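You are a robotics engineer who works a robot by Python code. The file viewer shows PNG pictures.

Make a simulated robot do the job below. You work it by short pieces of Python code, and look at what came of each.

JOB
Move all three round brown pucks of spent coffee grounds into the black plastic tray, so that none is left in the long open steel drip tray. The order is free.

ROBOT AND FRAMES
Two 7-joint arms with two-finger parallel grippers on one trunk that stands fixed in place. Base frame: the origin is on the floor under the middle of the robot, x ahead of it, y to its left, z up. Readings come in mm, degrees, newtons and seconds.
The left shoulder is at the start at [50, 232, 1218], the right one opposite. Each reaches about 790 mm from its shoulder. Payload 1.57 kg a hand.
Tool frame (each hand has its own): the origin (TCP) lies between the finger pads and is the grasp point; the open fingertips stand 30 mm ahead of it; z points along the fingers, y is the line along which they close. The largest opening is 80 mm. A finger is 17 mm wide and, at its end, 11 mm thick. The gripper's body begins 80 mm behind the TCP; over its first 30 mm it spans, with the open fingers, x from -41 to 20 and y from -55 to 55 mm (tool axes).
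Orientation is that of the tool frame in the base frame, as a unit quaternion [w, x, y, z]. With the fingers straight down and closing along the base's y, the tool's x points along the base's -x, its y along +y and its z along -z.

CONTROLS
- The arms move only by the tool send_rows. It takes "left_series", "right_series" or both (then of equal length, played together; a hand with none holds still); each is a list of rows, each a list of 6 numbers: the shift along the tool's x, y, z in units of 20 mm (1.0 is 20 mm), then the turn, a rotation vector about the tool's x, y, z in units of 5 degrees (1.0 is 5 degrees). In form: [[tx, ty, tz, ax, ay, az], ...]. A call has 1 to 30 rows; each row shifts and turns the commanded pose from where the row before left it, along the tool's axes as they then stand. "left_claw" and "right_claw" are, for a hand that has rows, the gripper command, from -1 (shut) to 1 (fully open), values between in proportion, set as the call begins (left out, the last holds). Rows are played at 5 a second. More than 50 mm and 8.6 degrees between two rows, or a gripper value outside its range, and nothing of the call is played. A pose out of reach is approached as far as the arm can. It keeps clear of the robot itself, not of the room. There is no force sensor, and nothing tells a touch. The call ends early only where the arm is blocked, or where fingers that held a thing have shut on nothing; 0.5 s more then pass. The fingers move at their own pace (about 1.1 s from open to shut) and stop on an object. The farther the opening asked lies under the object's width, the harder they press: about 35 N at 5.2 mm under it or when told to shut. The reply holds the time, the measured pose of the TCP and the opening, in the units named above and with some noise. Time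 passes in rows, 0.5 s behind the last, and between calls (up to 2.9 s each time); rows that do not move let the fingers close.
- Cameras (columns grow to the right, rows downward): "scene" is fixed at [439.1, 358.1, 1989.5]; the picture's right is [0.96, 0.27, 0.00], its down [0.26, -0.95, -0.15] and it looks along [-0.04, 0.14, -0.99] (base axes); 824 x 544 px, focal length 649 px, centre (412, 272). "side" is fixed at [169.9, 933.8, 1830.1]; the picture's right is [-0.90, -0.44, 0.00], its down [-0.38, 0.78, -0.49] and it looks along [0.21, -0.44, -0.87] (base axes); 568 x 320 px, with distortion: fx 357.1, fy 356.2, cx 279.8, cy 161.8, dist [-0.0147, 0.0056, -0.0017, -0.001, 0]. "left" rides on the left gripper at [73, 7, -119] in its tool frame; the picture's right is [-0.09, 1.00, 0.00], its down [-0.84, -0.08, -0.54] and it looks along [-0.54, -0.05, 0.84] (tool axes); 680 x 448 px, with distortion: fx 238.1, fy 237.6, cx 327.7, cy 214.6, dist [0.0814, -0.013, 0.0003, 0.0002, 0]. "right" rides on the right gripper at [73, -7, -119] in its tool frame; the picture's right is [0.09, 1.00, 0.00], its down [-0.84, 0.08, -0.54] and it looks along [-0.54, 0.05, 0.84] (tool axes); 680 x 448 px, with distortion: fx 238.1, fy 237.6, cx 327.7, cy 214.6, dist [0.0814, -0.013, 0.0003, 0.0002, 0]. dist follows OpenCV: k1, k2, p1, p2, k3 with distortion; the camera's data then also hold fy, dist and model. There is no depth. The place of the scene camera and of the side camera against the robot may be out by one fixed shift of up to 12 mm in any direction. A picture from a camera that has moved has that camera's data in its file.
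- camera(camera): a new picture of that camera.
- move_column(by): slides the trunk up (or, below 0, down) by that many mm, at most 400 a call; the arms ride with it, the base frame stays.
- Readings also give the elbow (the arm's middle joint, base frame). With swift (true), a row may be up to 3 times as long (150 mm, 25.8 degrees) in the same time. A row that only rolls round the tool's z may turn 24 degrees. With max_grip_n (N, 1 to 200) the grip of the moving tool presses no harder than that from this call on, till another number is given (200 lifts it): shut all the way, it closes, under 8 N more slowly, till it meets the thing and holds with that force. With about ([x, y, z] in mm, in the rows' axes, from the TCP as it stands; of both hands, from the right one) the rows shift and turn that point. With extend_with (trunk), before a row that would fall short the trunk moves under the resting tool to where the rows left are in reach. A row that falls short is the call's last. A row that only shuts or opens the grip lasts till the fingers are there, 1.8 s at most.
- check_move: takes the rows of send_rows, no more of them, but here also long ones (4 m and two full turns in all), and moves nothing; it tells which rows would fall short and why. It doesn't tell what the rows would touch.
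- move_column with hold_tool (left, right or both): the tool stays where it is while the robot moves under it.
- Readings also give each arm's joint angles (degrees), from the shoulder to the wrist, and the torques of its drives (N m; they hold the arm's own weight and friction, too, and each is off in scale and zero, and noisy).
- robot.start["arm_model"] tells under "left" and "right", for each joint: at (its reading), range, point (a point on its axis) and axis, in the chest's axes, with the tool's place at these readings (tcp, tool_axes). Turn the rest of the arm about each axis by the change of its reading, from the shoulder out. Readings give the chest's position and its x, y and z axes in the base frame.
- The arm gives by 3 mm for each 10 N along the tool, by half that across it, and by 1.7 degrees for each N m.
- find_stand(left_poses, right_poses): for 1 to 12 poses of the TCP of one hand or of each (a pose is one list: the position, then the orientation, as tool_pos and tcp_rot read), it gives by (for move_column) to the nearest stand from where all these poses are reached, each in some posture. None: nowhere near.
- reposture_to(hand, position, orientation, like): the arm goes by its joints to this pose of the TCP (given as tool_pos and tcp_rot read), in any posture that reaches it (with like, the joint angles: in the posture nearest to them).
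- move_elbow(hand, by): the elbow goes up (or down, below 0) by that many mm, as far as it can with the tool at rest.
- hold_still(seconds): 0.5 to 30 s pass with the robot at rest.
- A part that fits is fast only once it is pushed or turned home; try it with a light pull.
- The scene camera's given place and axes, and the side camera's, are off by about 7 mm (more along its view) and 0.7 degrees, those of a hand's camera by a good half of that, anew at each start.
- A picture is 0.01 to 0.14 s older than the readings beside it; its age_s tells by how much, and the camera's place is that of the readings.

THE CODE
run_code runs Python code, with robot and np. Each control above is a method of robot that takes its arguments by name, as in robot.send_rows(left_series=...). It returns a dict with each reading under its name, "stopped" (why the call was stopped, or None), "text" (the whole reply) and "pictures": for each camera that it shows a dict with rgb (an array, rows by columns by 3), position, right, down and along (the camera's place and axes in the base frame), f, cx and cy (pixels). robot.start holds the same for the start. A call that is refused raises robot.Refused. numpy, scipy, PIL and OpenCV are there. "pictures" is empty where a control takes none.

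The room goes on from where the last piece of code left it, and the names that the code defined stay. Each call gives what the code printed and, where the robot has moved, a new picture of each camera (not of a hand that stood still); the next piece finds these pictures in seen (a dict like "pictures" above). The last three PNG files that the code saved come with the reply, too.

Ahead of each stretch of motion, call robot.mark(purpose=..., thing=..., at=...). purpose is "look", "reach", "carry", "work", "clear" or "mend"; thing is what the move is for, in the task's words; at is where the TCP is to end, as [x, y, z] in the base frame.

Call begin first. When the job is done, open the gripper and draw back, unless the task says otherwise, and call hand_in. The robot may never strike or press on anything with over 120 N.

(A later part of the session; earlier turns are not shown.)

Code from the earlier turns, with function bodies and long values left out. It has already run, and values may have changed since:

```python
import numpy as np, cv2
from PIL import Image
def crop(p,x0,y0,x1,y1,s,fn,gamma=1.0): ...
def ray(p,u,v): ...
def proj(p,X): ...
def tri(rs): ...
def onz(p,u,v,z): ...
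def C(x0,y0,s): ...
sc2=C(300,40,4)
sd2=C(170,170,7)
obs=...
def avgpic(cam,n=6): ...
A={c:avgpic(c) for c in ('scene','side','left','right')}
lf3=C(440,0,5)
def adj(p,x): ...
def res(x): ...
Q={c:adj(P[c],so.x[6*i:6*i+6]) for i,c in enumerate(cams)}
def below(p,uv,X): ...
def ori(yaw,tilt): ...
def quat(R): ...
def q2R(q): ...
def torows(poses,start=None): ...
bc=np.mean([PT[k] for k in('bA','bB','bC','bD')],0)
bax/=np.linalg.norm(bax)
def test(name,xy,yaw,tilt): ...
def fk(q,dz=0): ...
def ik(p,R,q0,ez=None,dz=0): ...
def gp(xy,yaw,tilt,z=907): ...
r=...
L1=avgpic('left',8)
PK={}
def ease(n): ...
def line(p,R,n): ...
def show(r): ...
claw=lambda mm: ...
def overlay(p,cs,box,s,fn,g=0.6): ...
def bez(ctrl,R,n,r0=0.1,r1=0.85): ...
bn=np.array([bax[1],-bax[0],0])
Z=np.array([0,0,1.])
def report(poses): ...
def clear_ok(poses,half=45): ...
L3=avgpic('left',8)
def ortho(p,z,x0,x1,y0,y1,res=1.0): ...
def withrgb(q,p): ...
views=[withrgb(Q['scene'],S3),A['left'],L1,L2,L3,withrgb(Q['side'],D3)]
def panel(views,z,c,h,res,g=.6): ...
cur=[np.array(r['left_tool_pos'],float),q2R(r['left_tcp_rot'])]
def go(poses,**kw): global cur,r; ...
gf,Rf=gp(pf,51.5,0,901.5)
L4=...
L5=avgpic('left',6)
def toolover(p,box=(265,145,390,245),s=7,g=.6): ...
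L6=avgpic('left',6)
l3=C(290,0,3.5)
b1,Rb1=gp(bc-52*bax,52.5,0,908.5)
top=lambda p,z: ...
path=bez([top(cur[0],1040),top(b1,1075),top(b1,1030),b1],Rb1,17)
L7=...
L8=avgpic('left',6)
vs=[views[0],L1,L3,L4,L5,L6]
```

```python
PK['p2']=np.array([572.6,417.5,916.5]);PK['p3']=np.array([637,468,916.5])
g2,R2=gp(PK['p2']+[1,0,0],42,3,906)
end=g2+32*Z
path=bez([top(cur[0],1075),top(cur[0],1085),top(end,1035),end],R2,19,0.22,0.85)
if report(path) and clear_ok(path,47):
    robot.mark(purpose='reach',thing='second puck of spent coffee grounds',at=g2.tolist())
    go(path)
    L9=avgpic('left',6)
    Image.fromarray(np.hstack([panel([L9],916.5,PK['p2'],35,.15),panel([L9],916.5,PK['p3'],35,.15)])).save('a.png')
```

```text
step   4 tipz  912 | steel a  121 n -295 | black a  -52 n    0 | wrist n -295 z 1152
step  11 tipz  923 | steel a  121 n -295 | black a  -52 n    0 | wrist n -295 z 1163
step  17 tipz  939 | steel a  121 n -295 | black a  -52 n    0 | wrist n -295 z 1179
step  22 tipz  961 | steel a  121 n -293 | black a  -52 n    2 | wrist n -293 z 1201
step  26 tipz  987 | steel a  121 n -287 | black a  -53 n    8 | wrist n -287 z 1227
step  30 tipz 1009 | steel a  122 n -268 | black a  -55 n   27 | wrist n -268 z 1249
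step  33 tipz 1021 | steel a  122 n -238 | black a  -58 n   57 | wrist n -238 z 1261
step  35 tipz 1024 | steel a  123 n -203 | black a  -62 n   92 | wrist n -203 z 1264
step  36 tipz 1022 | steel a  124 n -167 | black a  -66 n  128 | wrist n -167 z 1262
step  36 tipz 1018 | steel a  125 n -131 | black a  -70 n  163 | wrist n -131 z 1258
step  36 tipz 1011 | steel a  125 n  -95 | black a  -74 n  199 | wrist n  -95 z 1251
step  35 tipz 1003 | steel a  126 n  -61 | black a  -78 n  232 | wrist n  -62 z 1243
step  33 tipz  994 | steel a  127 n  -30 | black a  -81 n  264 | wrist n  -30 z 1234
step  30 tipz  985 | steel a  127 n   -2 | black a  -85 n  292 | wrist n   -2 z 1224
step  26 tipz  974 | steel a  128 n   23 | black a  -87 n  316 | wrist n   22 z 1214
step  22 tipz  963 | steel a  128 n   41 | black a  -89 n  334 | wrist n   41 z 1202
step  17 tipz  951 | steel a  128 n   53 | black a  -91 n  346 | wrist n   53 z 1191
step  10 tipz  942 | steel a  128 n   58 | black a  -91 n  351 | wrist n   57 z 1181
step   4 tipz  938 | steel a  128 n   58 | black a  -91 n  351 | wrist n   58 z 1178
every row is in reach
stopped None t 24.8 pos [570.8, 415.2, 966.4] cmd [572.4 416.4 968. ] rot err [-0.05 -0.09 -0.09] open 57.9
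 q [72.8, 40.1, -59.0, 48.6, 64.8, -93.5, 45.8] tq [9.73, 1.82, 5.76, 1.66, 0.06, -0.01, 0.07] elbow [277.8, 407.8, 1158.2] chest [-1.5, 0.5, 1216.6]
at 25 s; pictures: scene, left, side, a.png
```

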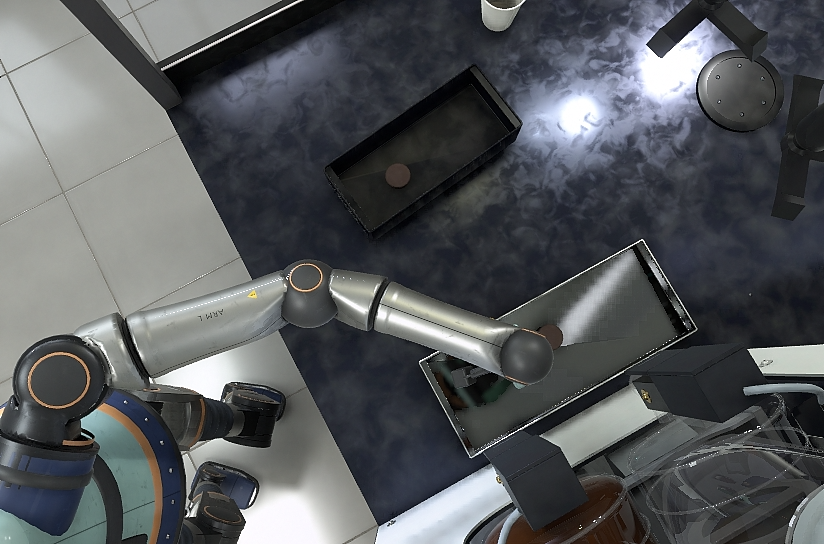

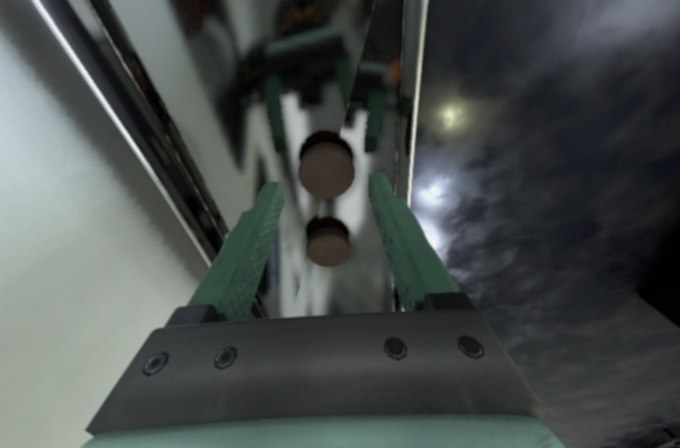

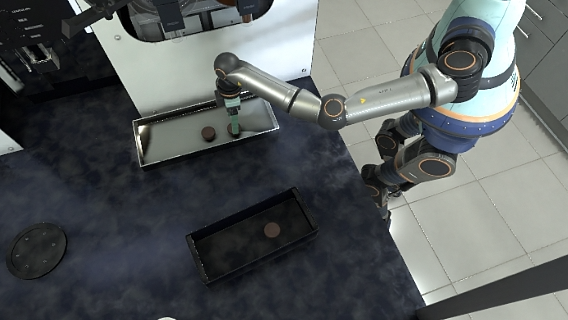

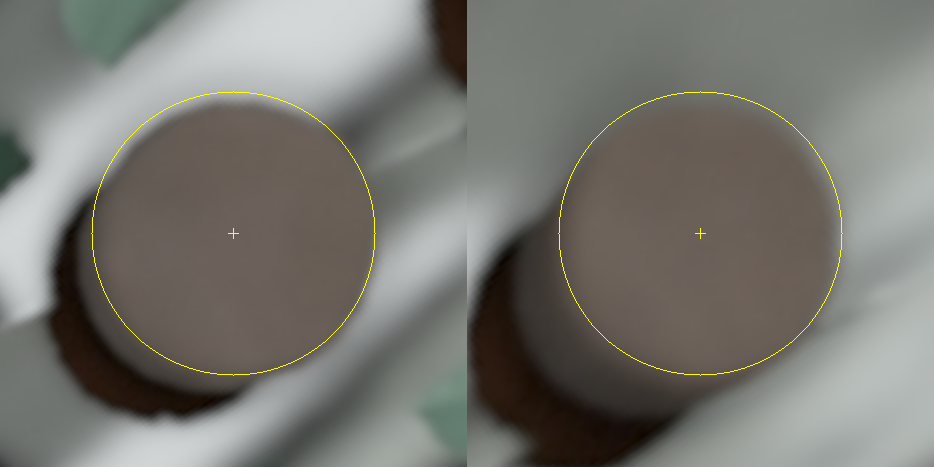

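```python
g2=g2+[0.3,0,0]
robot.mark(purpose='reach',thing='second puck of spent coffee grounds',at=g2.tolist())
go(line(g2,R2,4))
go([tuple(cur)],left_claw=-1,max_grip_n=20)
L10=avgpic('left',6)
Image.fromarray(np.hstack([toolover(L5),toolover(L10)])).save('a.png')
```

```text
stopped None t 26.1 pos [571.4, 415.5, 936.1] cmd [572.7 416.4 936. ] rot err [-0.08  0.02  0.02] open 57.9
 q [69.8, 39.1, -58.9, 46.8, 64.2, -89.9, 45.1] tq [9.87, 2.09, 5.84, 1.94, 0.04, 0.06, 0.09] elbow [278.8, 402.4, 1142.9] chest [-1.5, 0.5, 1216.6]
stopped None t 27.0 pos [571.6, 416.9, 935.1] cmd [572.7 416.4 936. ] rot err [-0.08  0.02  0.02] open 42.1
 q [69.8, 39.2, -58.8, 46.8, 64.2, -89.9, 45.0] tq [9.88, 1.87, 5.66, 1.62, 0.06, -0.07, 0.07] elbow [280.6, 404.8, 1142.3] chest [-1.5, 0.5, 1216.6]
at 27 s; pictures: scene, left, side, a.png
```

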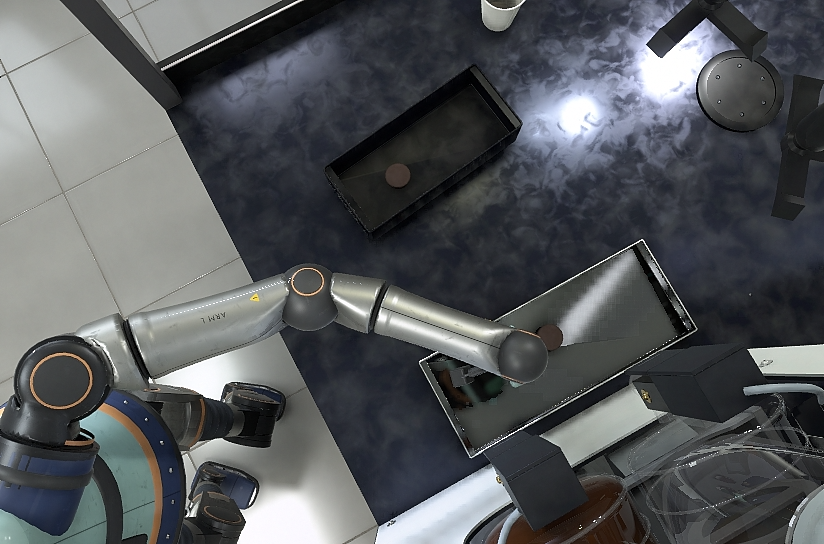

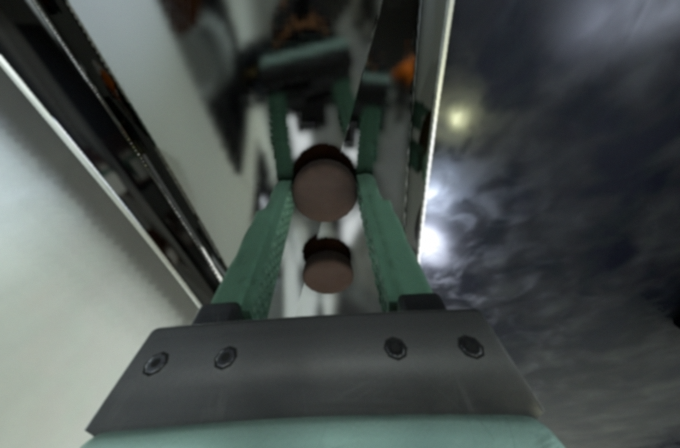

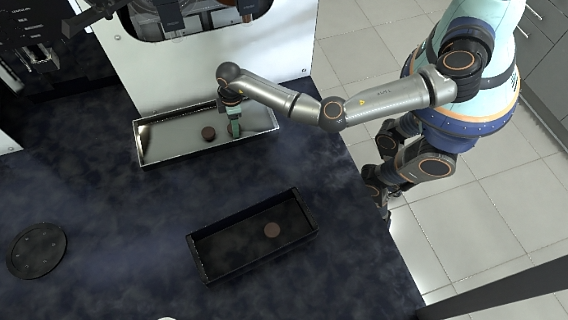

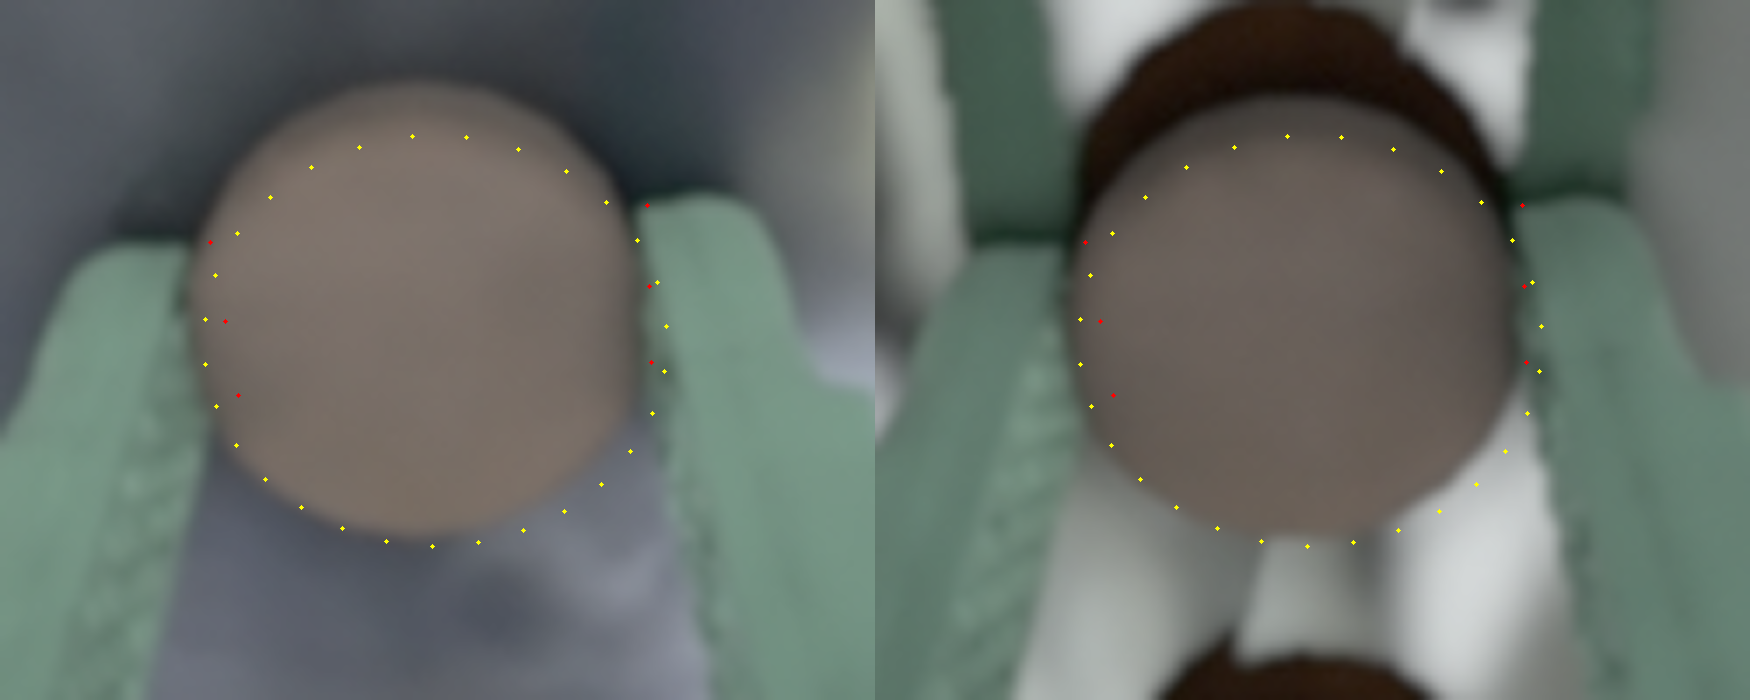

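```python
x1=onz(Q['scene'],397.5,175.5,917);print('first puck at',(x1-bc)@bax,(x1-bc)@bn)
b2,Rb2=gp(bc+2*bax,52.5,3,906.7)
path=bez([top(cur[0],1060),top(b2,1075),top(b2,1065),b2],Rb2,23,0.1,0.75)
if report(path) and clear_ok(path,40):
    robot.mark(purpose='carry',thing='second puck into the black plastic tray',at=b2.tolist())
    go(path)
    L11=avgpic('left',6)
    Image.fromarray(np.hstack([toolover(L10),toolover(L11)])).save('a.png')
```

```text
first puck at -54.94450209797243 2.005083801141033
step   3 tipz  909 | steel a  129 n   58 | black a  -91 n  351 | wrist n   58 z 1148
step   8 tipz  916 | steel a  129 n   57 | black a  -91 n  351 | wrist n   57 z 1156
step  12 tipz  928 | steel a  129 n   54 | black a  -90 n  347 | wrist n   53 z 1168
step  16 tipz  942 | steel a  130 n   46 | black a  -88 n  339 | wrist n   45 z 1182
step  20 tipz  957 | steel a  132 n   32 | black a  -84 n  326 | wrist n   31 z 1197
step  23 tipz  970 | steel a  134 n   13 | black a  -80 n  307 | wrist n   13 z 1210
step  26 tipz  983 | steel a  137 n   -9 | black a  -74 n  285 | wrist n  -10 z 1222
step  28 tipz  993 | steel a  141 n  -35 | black a  -67 n  260 | wrist n  -35 z 1233
step  30 tipz 1002 | steel a  144 n  -63 | black a  -60 n  233 | wrist n  -63 z 1242
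step  31 tipz 1010 | steel a  148 n  -93 | black a  -52 n  204 | wrist n  -93 z 1250
step  32 tipz 1016 | steel a  152 n -124 | black a  -44 n  174 | wrist n -123 z 1255
step  32 tipz 1020 | steel a  156 n -155 | black a  -36 n  143 | wrist n -155 z 1259
step  32 tipz 1021 | steel a  160 n -187 | black a  -28 n  113 | wrist n -186 z 1261
step  31 tipz 1020 | steel a  164 n -218 | black a  -20 n   83 | wrist n -216 z 1260
step  30 tipz 1016 | steel a  168 n -247 | black a  -12 n   54 | wrist n -245 z 1255
step  28 tipz 1005 | steel a  171 n -272 | black a   -6 n   29 | wrist n -271 z 1245
step  26 tipz  987 | steel a  173 n -290 | black a   -1 n   12 | wrist n -289 z 1227
step  23 tipz  966 | steel a  174 n -299 | black a    1 n    3 | wrist n -297 z 1206
step  20 tipz  946 | steel a  175 n -301 | black a    2 n    1 | wrist n -300 z 1186
step  16 tipz  930 | steel a  175 n -302 | black a    2 n    0 | wrist n -301 z 1169
step  12 tipz  917 | steel a  175 n -302 | black a    2 n    0 | wrist n -301 z 1157
step   8 tipz  909 | steel a  175 n -302 | black a    2 n    0 | wrist n -301 z 1149
step   3 tipz  907 | steel a  175 n -302 | black a    2 n    0 | wrist n -301 z 1146
every row is in reach
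stopped None t 32.1 pos [351.0, 702.9, 936.4] cmd [350.6 704.1 936.7] rot err [-0.43 -0.28  0.05] open 41.7
 q [52.4, 76.9, -53.1, 44.6, 83.1, -81.5, 18.0] tq [5.05, 6.23, 6.05, -0.02, 0.01, -0.01, 0.03] elbow [124.1, 512.2, 1177.0] chest [0.2, -0.1, 1216.8]
at 32 s; pictures: scene, left, side, a.png
```

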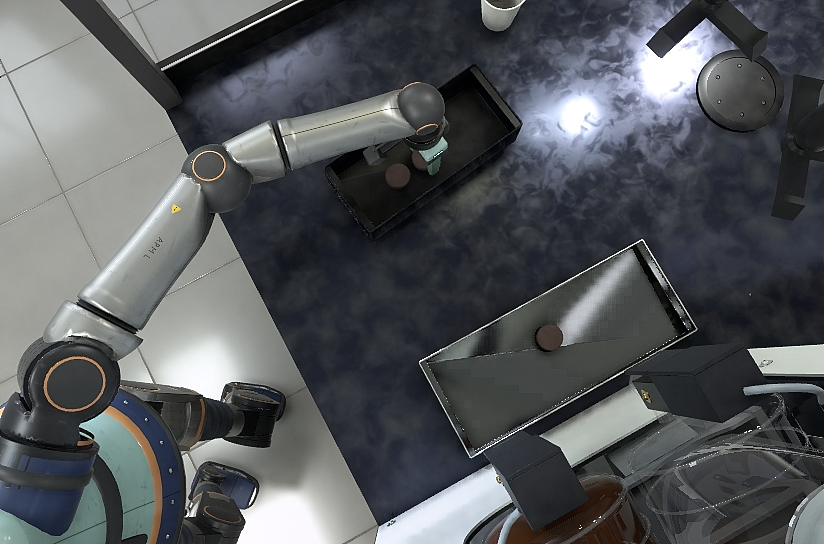

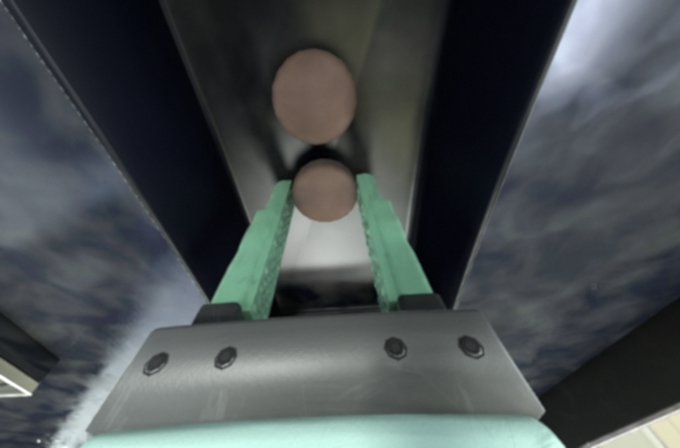

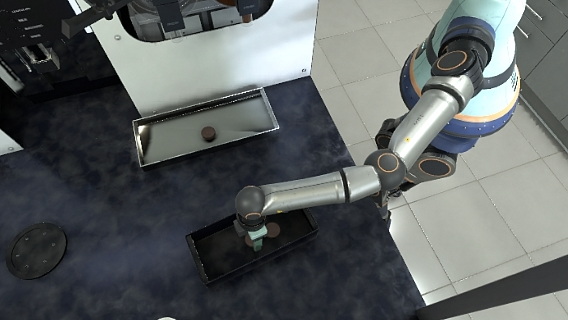

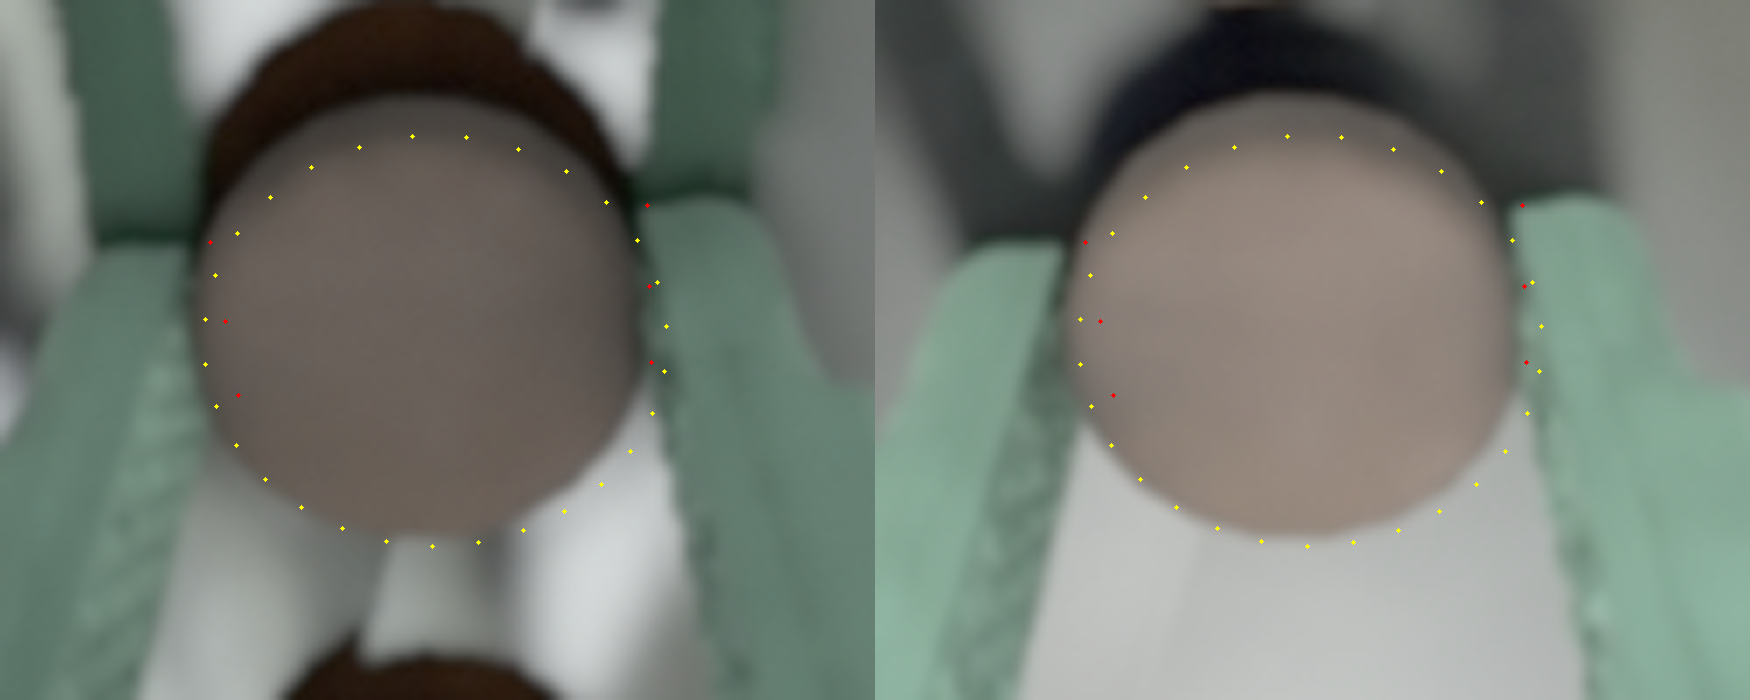

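```python
robot.mark(purpose='clear',thing='second puck in the black plastic tray',at=b2.tolist())
go([tuple(cur)],left_claw=claw(58))
for T3 in(16,17,18,19,20,22):
    g3,R3=gp(PK['p3']+[2.2,0.3,0],24,T3,905.7+8.5*np.sin(np.radians(T3)))
    end=g3+32*Z
    path=bez([top(cur[0],1075),top(cur[0],1085),top(end,1040),end],R3,19,0.2,0.8)
    t=robot.check_move(left_series=torows(path+[(g3+[4,2,0],R3)]))['text'];print(T3,t)
    if t.startswith('every'):break
if report(path) and clear_ok(path,47):
    robot.mark(purpose='reach',thing='third puck of spent coffee grounds',at=g3.tolist())
    go(path)
    L12=avgpic('left',6)
    Image.fromarray(panel([L12],916.5,PK['p3'],35,.15)).save('a.png')
```

```text
stopped None t 32.6 pos [350.9, 703.3, 936.3] cmd [350.6 704.1 936.7] rot err [0.09 0.23 0.14] open 57.7
 q [52.7, 76.6, -52.9, 43.7, 83.3, -81.7, 17.3] tq [5.05, 6.21, 5.67, 0.37, 0.07, -0.03, 0.05] elbow [124.7, 517.6, 1173.7] chest [0.2, -0.1, 1216.8]
16 every row is in reach
step   4 tipz  911 | steel a  175 n -302 | black a    2 n    0 | wrist n -301 z 1150
step  11 tipz  922 | steel a  175 n -302 | black a    2 n    0 | wrist n -301 z 1161
step  17 tipz  939 | steel a  175 n -302 | black a    2 n    0 | wrist n -300 z 1178
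step  23 tipz  961 | steel a  175 n -300 | black a    2 n    2 | wrist n -299 z 1201
step  27 tipz  988 | steel a  175 n -293 | black a    2 n    9 | wrist n -291 z 1227
step  31 tipz 1010 | steel a  178 n -272 | black a    1 n   30 | wrist n -272 z 1250
step  34 tipz 1022 | steel a  181 n -240 | black a    0 n   62 | wrist n -241 z 1261
step  36 tipz 1025 | steel a  185 n -204 | black a   -1 n   98 | wrist n -208 z 1263
step  37 tipz 1024 | steel a  189 n -167 | black a   -2 n  136 | wrist n -173 z 1261
step  38 tipz 1020 | steel a  192 n -129 | black a   -3 n  174 | wrist n -139 z 1256
step  37 tipz 1014 | steel a  196 n  -92 | black a   -5 n  212 | wrist n -105 z 1249
step  36 tipz 1006 | steel a  200 n  -56 | black a   -6 n  247 | wrist n  -73 z 1240
step  34 tipz  998 | steel a  203 n  -23 | black a   -7 n  281 | wrist n  -44 z 1229
step  31 tipz  988 | steel a  206 n    7 | black a   -8 n  311 | wrist n  -17 z 1219
step  27 tipz  977 | steel a  208 n   32 | black a   -9 n  336 | wrist n    8 z 1208
step  23 tipz  966 | steel a  209 n   51 | black a  -10 n  355 | wrist n   28 z 1196
step  17 tipz  954 | steel a  210 n   64 | black a  -11 n  367 | wrist n   40 z 1184
step  11 tipz  944 | steel a  211 n   68 | black a  -11 n  372 | wrist n   45 z 1175
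step   4 tipz  940 | steel a  211 n   69 | black a  -11 n  372 | wrist n   45 z 1171
every row is in reach
stopped None t 36.8 pos [632.7, 462.8, 970.1] cmd [631.6 464.9 968.9] rot err [-0.15  0.11  0.02] open 57.7
 q [76.6, 33.8, -57.2, 29.7, 58.1, -77.0, 16.5] tq [10.3, 1.35, 4.17, 1.86, 0.0, 0.31, 0.07] elbow [301.5, 382.6, 1170.4] chest [0.2, -0.1, 1217.2]
at 37 s; pictures: scene, left, side, a.png
```

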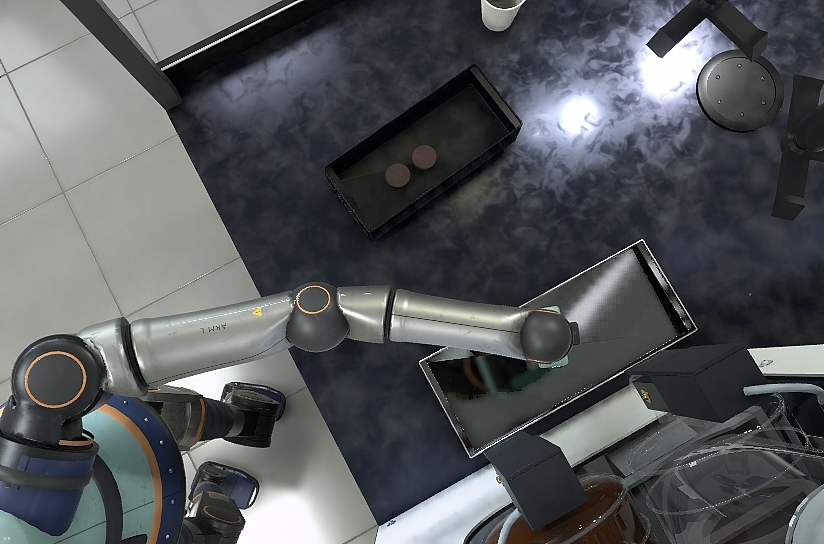

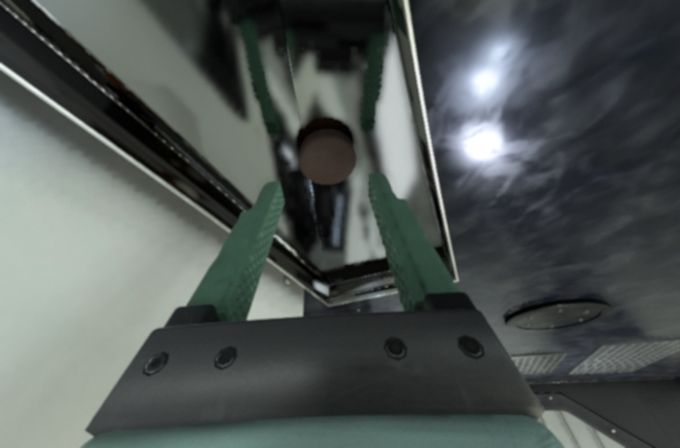

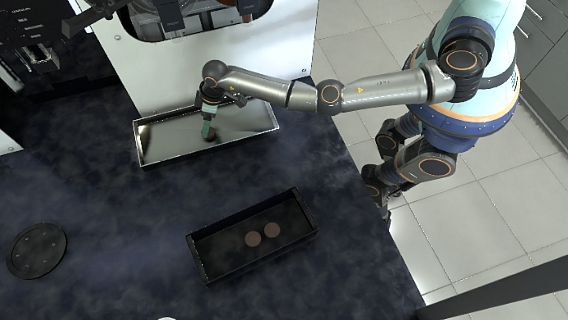

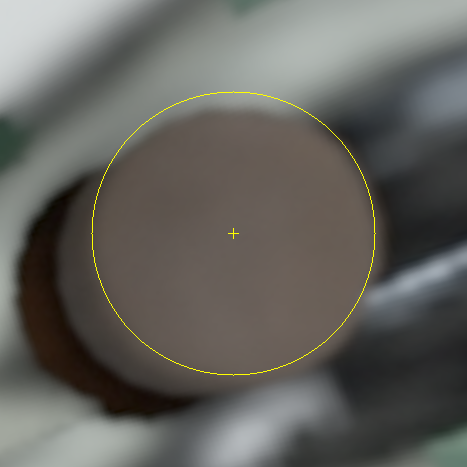

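```python
g3=g3+[-0.5,0.3,-0.5]
robot.mark(purpose='reach',thing='third puck of spent coffee grounds',at=g3.tolist())
go(line(g3,R3,4))
if not r['stopped']:
    go([tuple(cur)],left_claw=-1,max_grip_n=20)
L13=avgpic('left',6)
Image.fromarray(np.hstack([toolover(L10),toolover(L13)])).save('a.png')
Image.fromarray(panel([L13],916.5,PK['p3'],35,.15)).save('b.png')
print(np.array(r['left_tool_pos'])+30*q2R(r['left_tcp_rot'])[:,2])
```

```text
stopped None t 38.1 pos [629.4, 463.2, 936.1] cmd [631.1 465.2 936.4] rot err [-0.03  0.13  0.  ] open 57.7
 q [73.4, 33.0, -56.5, 27.8, 58.0, -73.1, 15.8] tq [11.16, 1.3, 3.8, 1.78, 0.01, 0.32, -0.01] elbow [300.9, 378.1, 1153.6] chest [0.1, -0.1, 1217.2]
stopped None t 39.6 pos [629.3, 463.6, 936.1] cmd [631.1 465.2 936.4] rot err [-0.11 -0.01  0.12] open 42.1
 q [73.5, 33.0, -56.5, 28.0, 57.9, -73.3, 15.9] tq [10.7, 1.54, 3.67, 1.95, -0.01, 0.16, 0.06] elbow [298.7, 376.0, 1155.9] chest [0.2, -0.1, 1217.2]
[636.83516157 467.0156952  907.26331561]
at 40 s; pictures: scene, left, side, a.png, b.png
```

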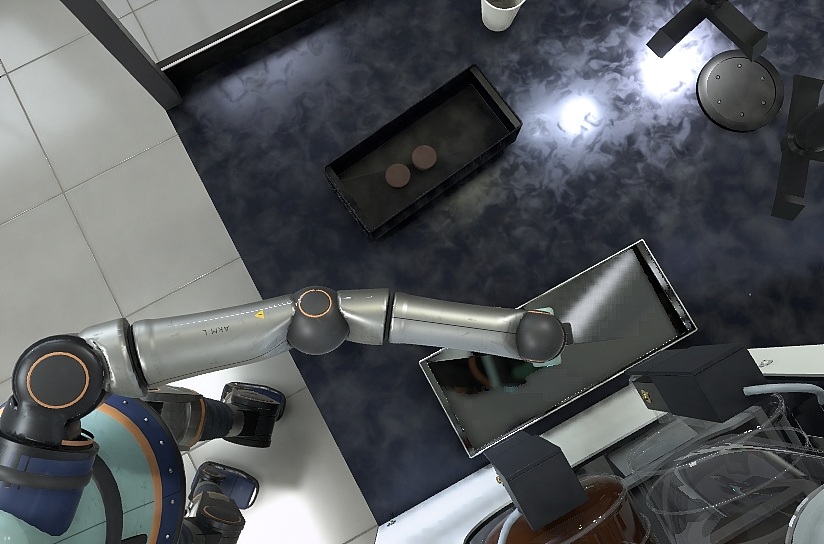

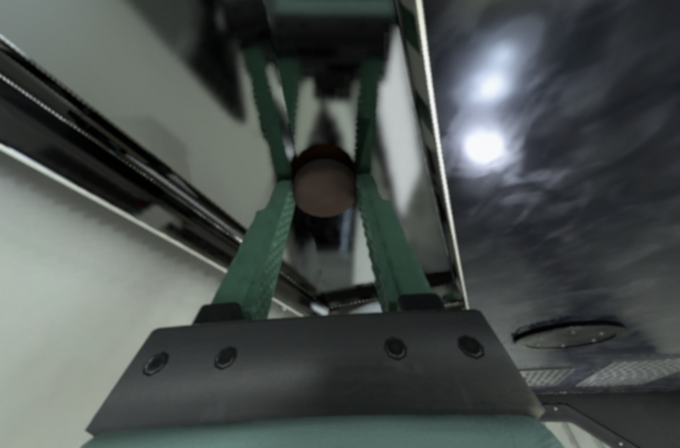

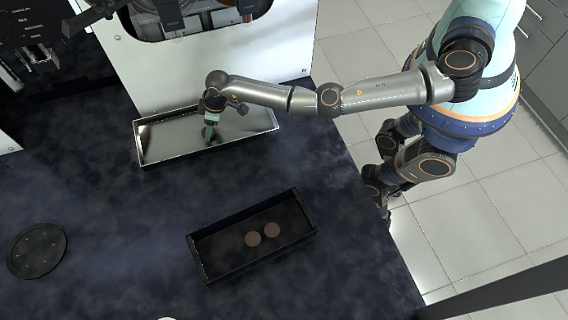

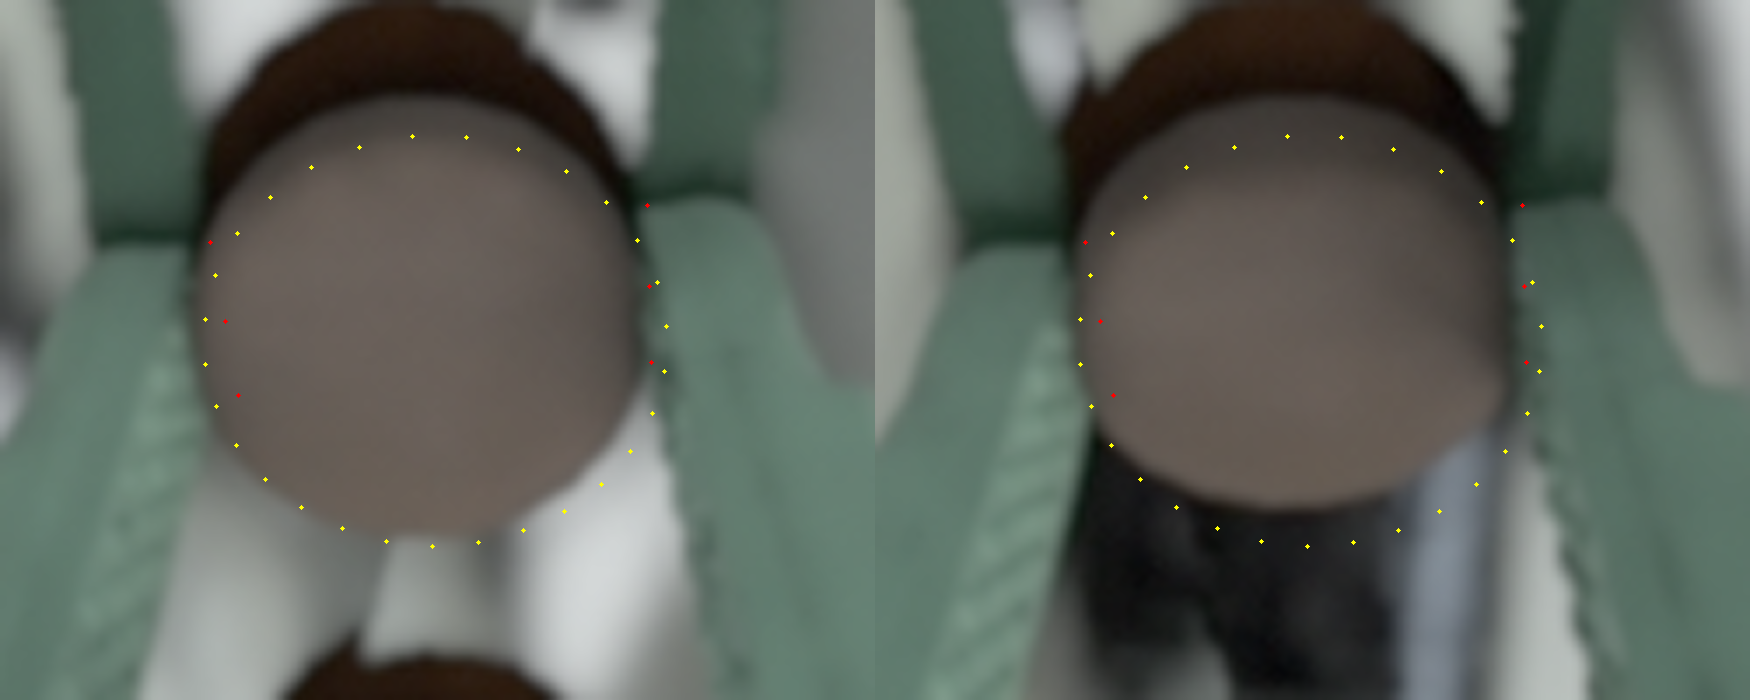

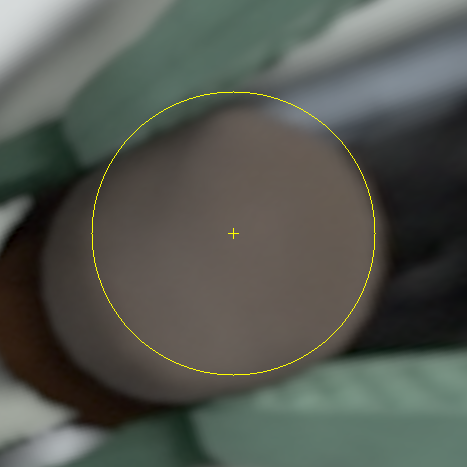

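```python
b3,Rb3=gp(bc+60*bax,52.5,T3,907);b3[2]=cur[0][2]+0.7
path=bez([top(cur[0],1055),top(b3,1075),top(b3,1068),b3],Rb3,23,0.15,0.75)
if report(path) and clear_ok(path,40):
    robot.mark(purpose='carry',thing='third puck into the black plastic tray',at=b3.tolist())
    go(path)
    L14=avgpic('left',6)
    Image.fromarray(np.hstack([toolover(L13),toolover(L14)])).save('a.png')
```

```text
step   3 tipz  910 | steel a  211 n   68 | black a  -11 n  372 | wrist n   44 z 1141
step   8 tipz  918 | steel a  211 n   67 | black a  -11 n  371 | wrist n   43 z 1149
step  13 tipz  930 | steel a  211 n   63 | black a  -10 n  367 | wrist n   39 z 1161
step  17 tipz  944 | steel a  211 n   54 | black a   -9 n  358 | wrist n   30 z 1175
step  20 tipz  958 | steel a  212 n   39 | black a   -6 n  343 | wrist n   15 z 1189
step  24 tipz  971 | steel a  213 n   19 | black a   -2 n  324 | wrist n   -4 z 1202
step  26 tipz  983 | steel a  215 n   -5 | black a    3 n  300 | wrist n  -25 z 1214
step  29 tipz  993 | steel a  216 n  -32 | black a    8 n  274 | wrist n  -49 z 1224
step  30 tipz 1002 | steel a  218 n  -61 | black a   13 n  245 | wrist n  -75 z 1233
step  31 tipz 1010 | steel a  220 n  -92 | black a   19 n  215 | wrist n -102 z 1240
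step  32 tipz 1016 | steel a  222 n -124 | black a   25 n  183 | wrist n -131 z 1246
step  32 tipz 1020 | steel a  224 n -157 | black a   31 n  151 | wrist n -160 z 1251
step  32 tipz 1022 | steel a  225 n -189 | black a   37 n  119 | wrist n -189 z 1253
step  31 tipz 1022 | steel a  227 n -221 | black a   43 n   88 | wrist n -217 z 1252
step  30 tipz 1018 | steel a  229 n -251 | black a   49 n   58 | wrist n -244 z 1248
step  28 tipz 1008 | steel a  230 n -278 | black a   54 n   31 | wrist n -269 z 1239
step  26 tipz  990 | steel a  231 n -297 | black a   58 n   12 | wrist n -289 z 1221
step  24 tipz  968 | steel a  232 n -306 | black a   59 n    4 | wrist n -298 z 1199
step  20 tipz  948 | steel a  232 n -309 | black a   60 n    1 | wrist n -300 z 1179
step  17 tipz  931 | steel a  232 n -310 | black a   60 n    0 | wrist n -301 z 1162
step  13 tipz  919 | steel a  232 n -310 | black a   60 n    0 | wrist n -301 z 1150
step   8 tipz  911 | steel a  232 n -310 | black a   60 n    0 | wrist n -301 z 1142
step   3 tipz  908 | steel a  232 n -310 | black a   60 n    0 | wrist n -301 z 1139
every row is in reach
stopped None t 44.5 pos [382.6, 743.4, 937.7] cmd [381.8 744.8 937.1] rot err [-0.09  0.06  0.  ] open 42.1
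 q [55.5, 75.2, -56.8, 40.7, 80.1, -68.1, 17.0] tq [5.2, 6.18, 5.66, 0.15, -0.02, 0.2, 0.05] elbow [130.6, 513.6, 1173.7] chest [-0.5, -0.5, 1215.9]
at 45 s; pictures: scene, left, side, a.png
```

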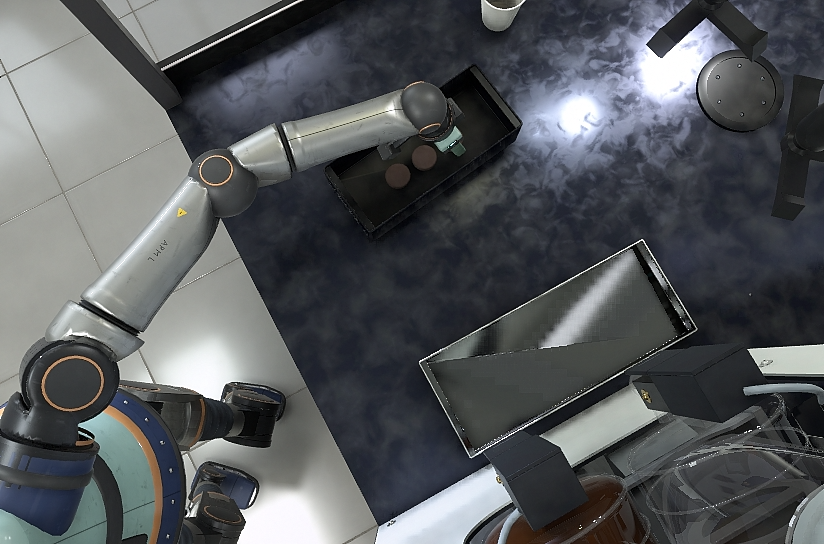

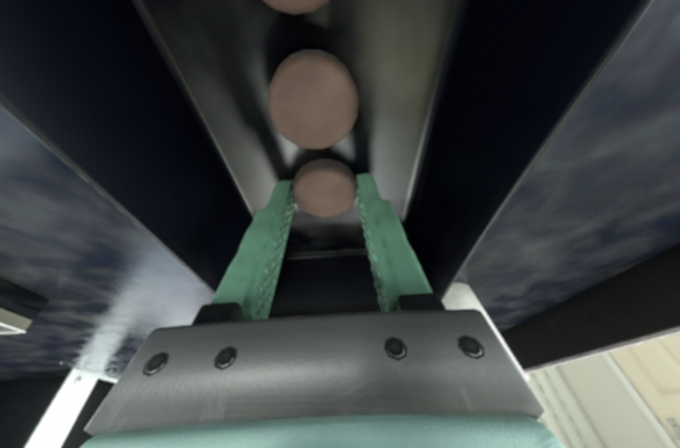

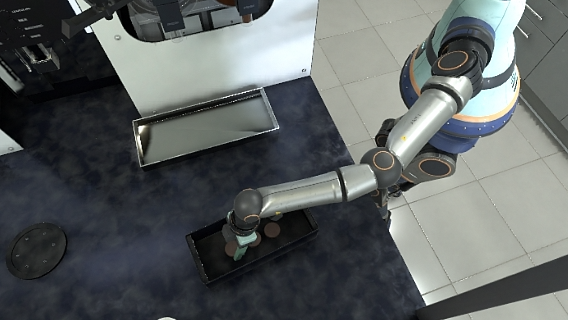

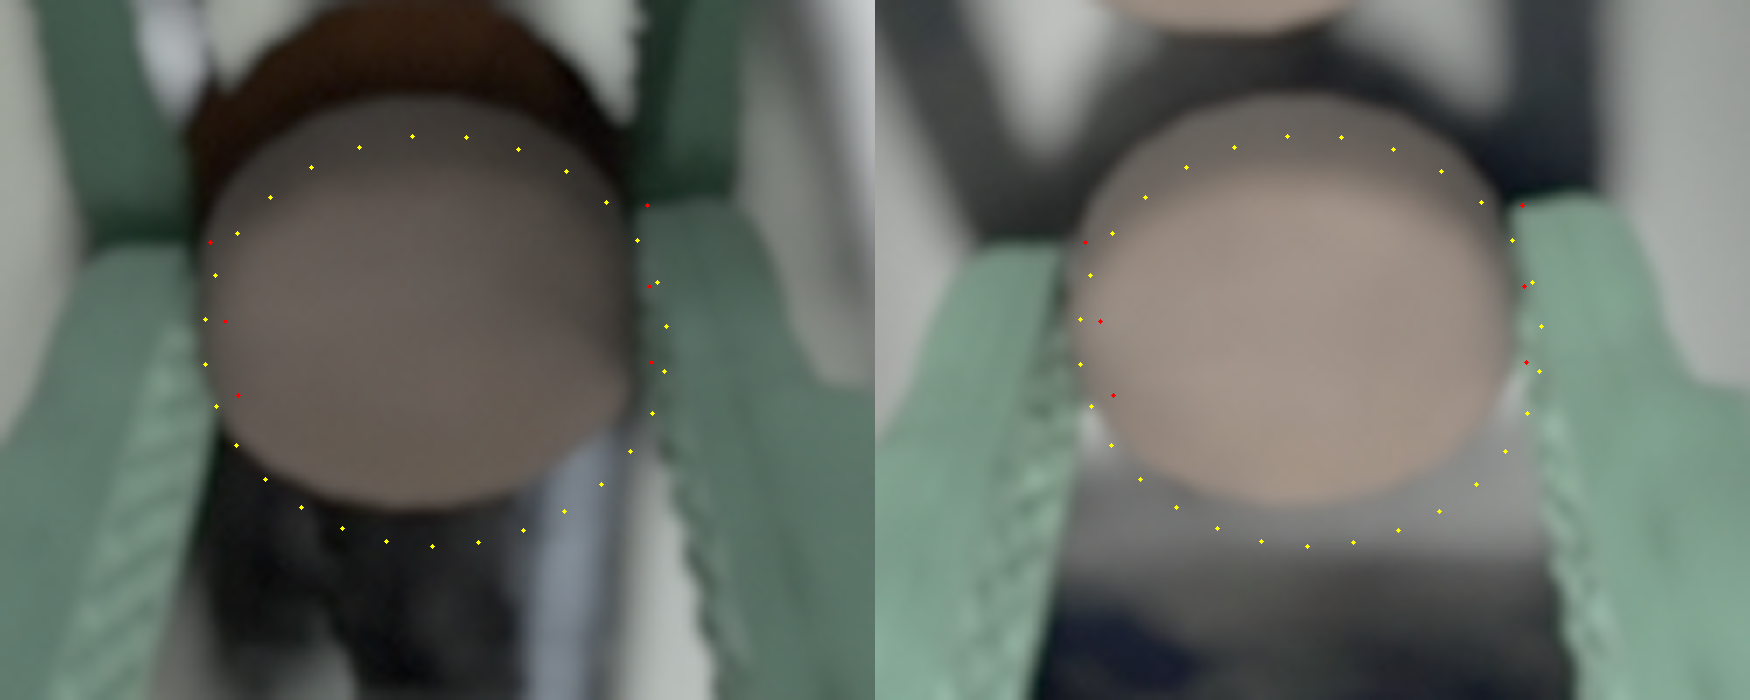

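```python
out=cur[0]-195*cur[1][:,2]
robot.mark(purpose='clear',thing='third puck in the black plastic tray',at=out.tolist())
go([tuple(cur)],left_claw=claw(62))
path=line(out,cur[1],9)
t=robot.check_move(left_series=torows(path))['text'];print(t)
if t.startswith('every'): go(path)
SF=avgpic('scene',4);DF=avgpic('side',4)
crop(DF,110,70,340,300,4,'a.png',0.6)
d=np.abs(SF['rgb']-A['scene']['rgb']).max(2);Image.fromarray((d*4).clip(0,255).astype(np.uint8)).save('b.png')
```

```text
stopped None t 45.3 pos [382.6, 743.4, 937.7] cmd [381.8 744.8 937.1] rot err [-0.09  0.06  0.  ] open 61.6
 q [55.4, 75.2, -56.7, 40.8, 80.1, -68.1, 17.0] tq [5.02, 6.25, 5.48, 0.15, 0.01, 0.18, 0.02] elbow [132.3, 512.8, 1172.3] chest [-0.5, -0.5, 1215.9]
every row is in reach
stopped None t 47.4 pos [348.3, 700.5, 1125.9] cmd [ 349.1  702.2 1124.5] rot err [ 0.06  0.01 -0.02] open 61.6
 q [69.1, 87.2, -43.1, 65.3, 70.1, -98.7, 25.5] tq [3.8, 3.53, 6.84, 0.67, -0.08, 0.13, -0.01] elbow [81.6, 525.6, 1221.8] chest [-0.4, -0.5, 1215.9]
at 47 s; pictures: scene, left, side, a.png, b.png
```

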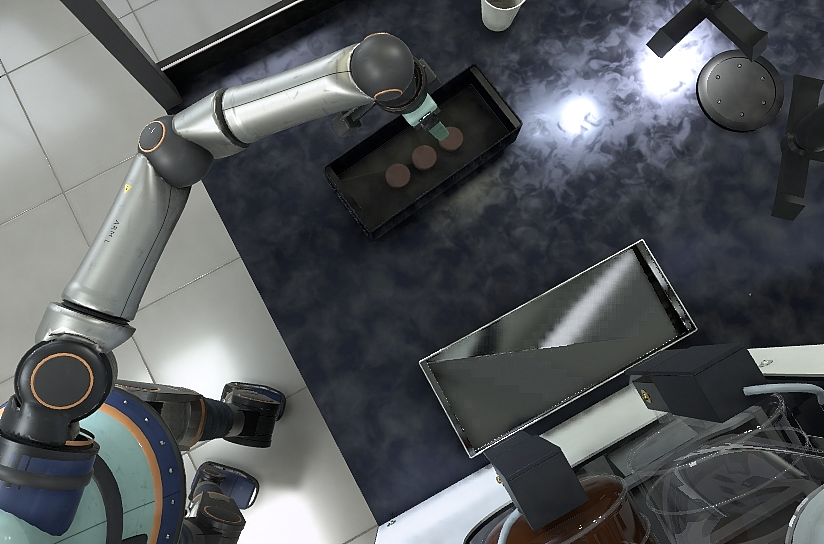

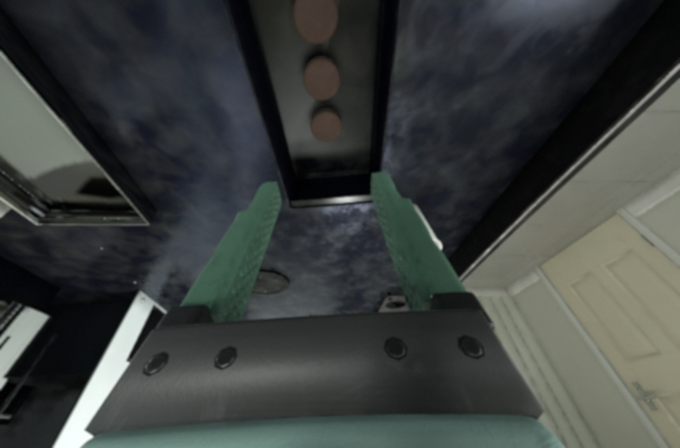

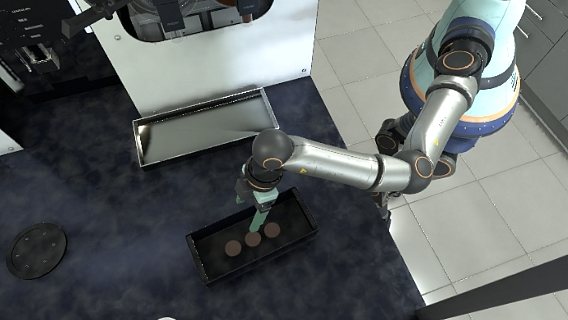

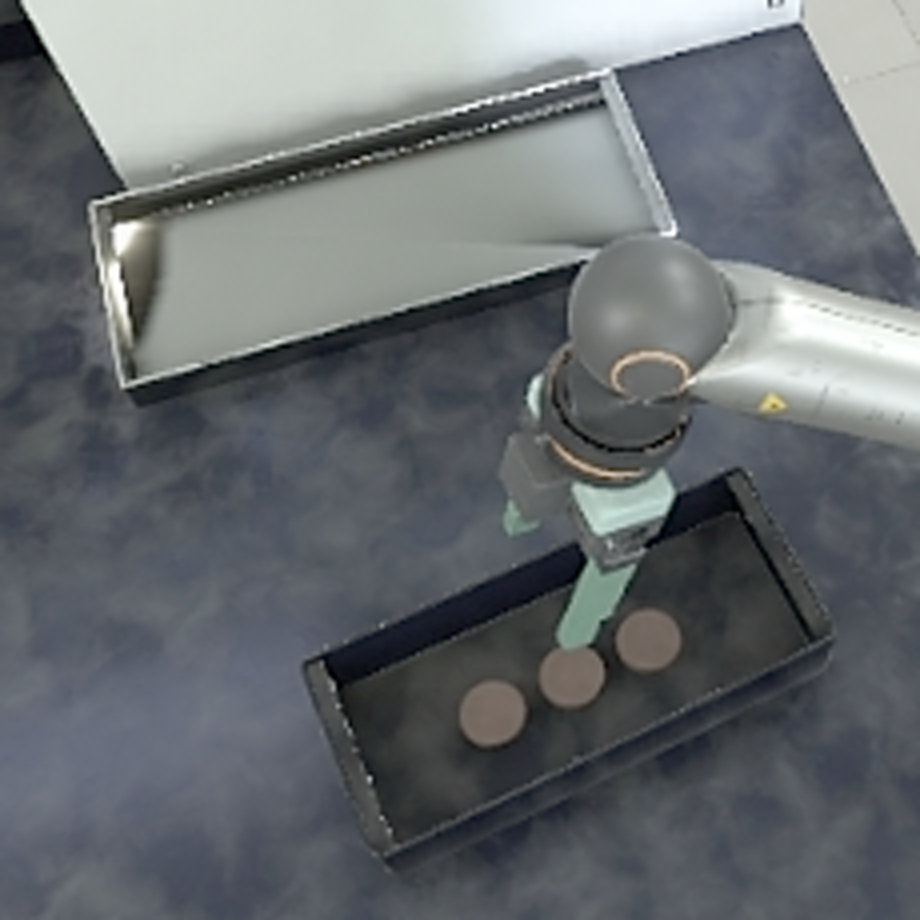

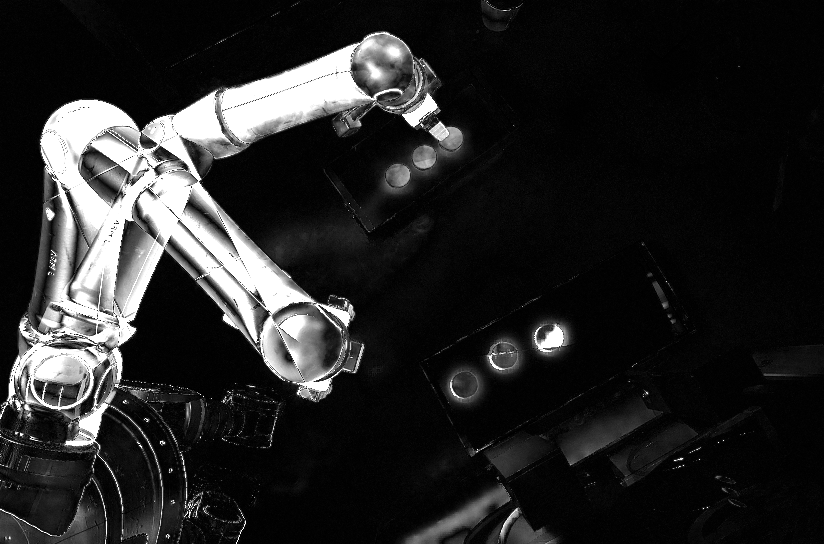

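Request:
hand_in()

```text
Handed in.
```

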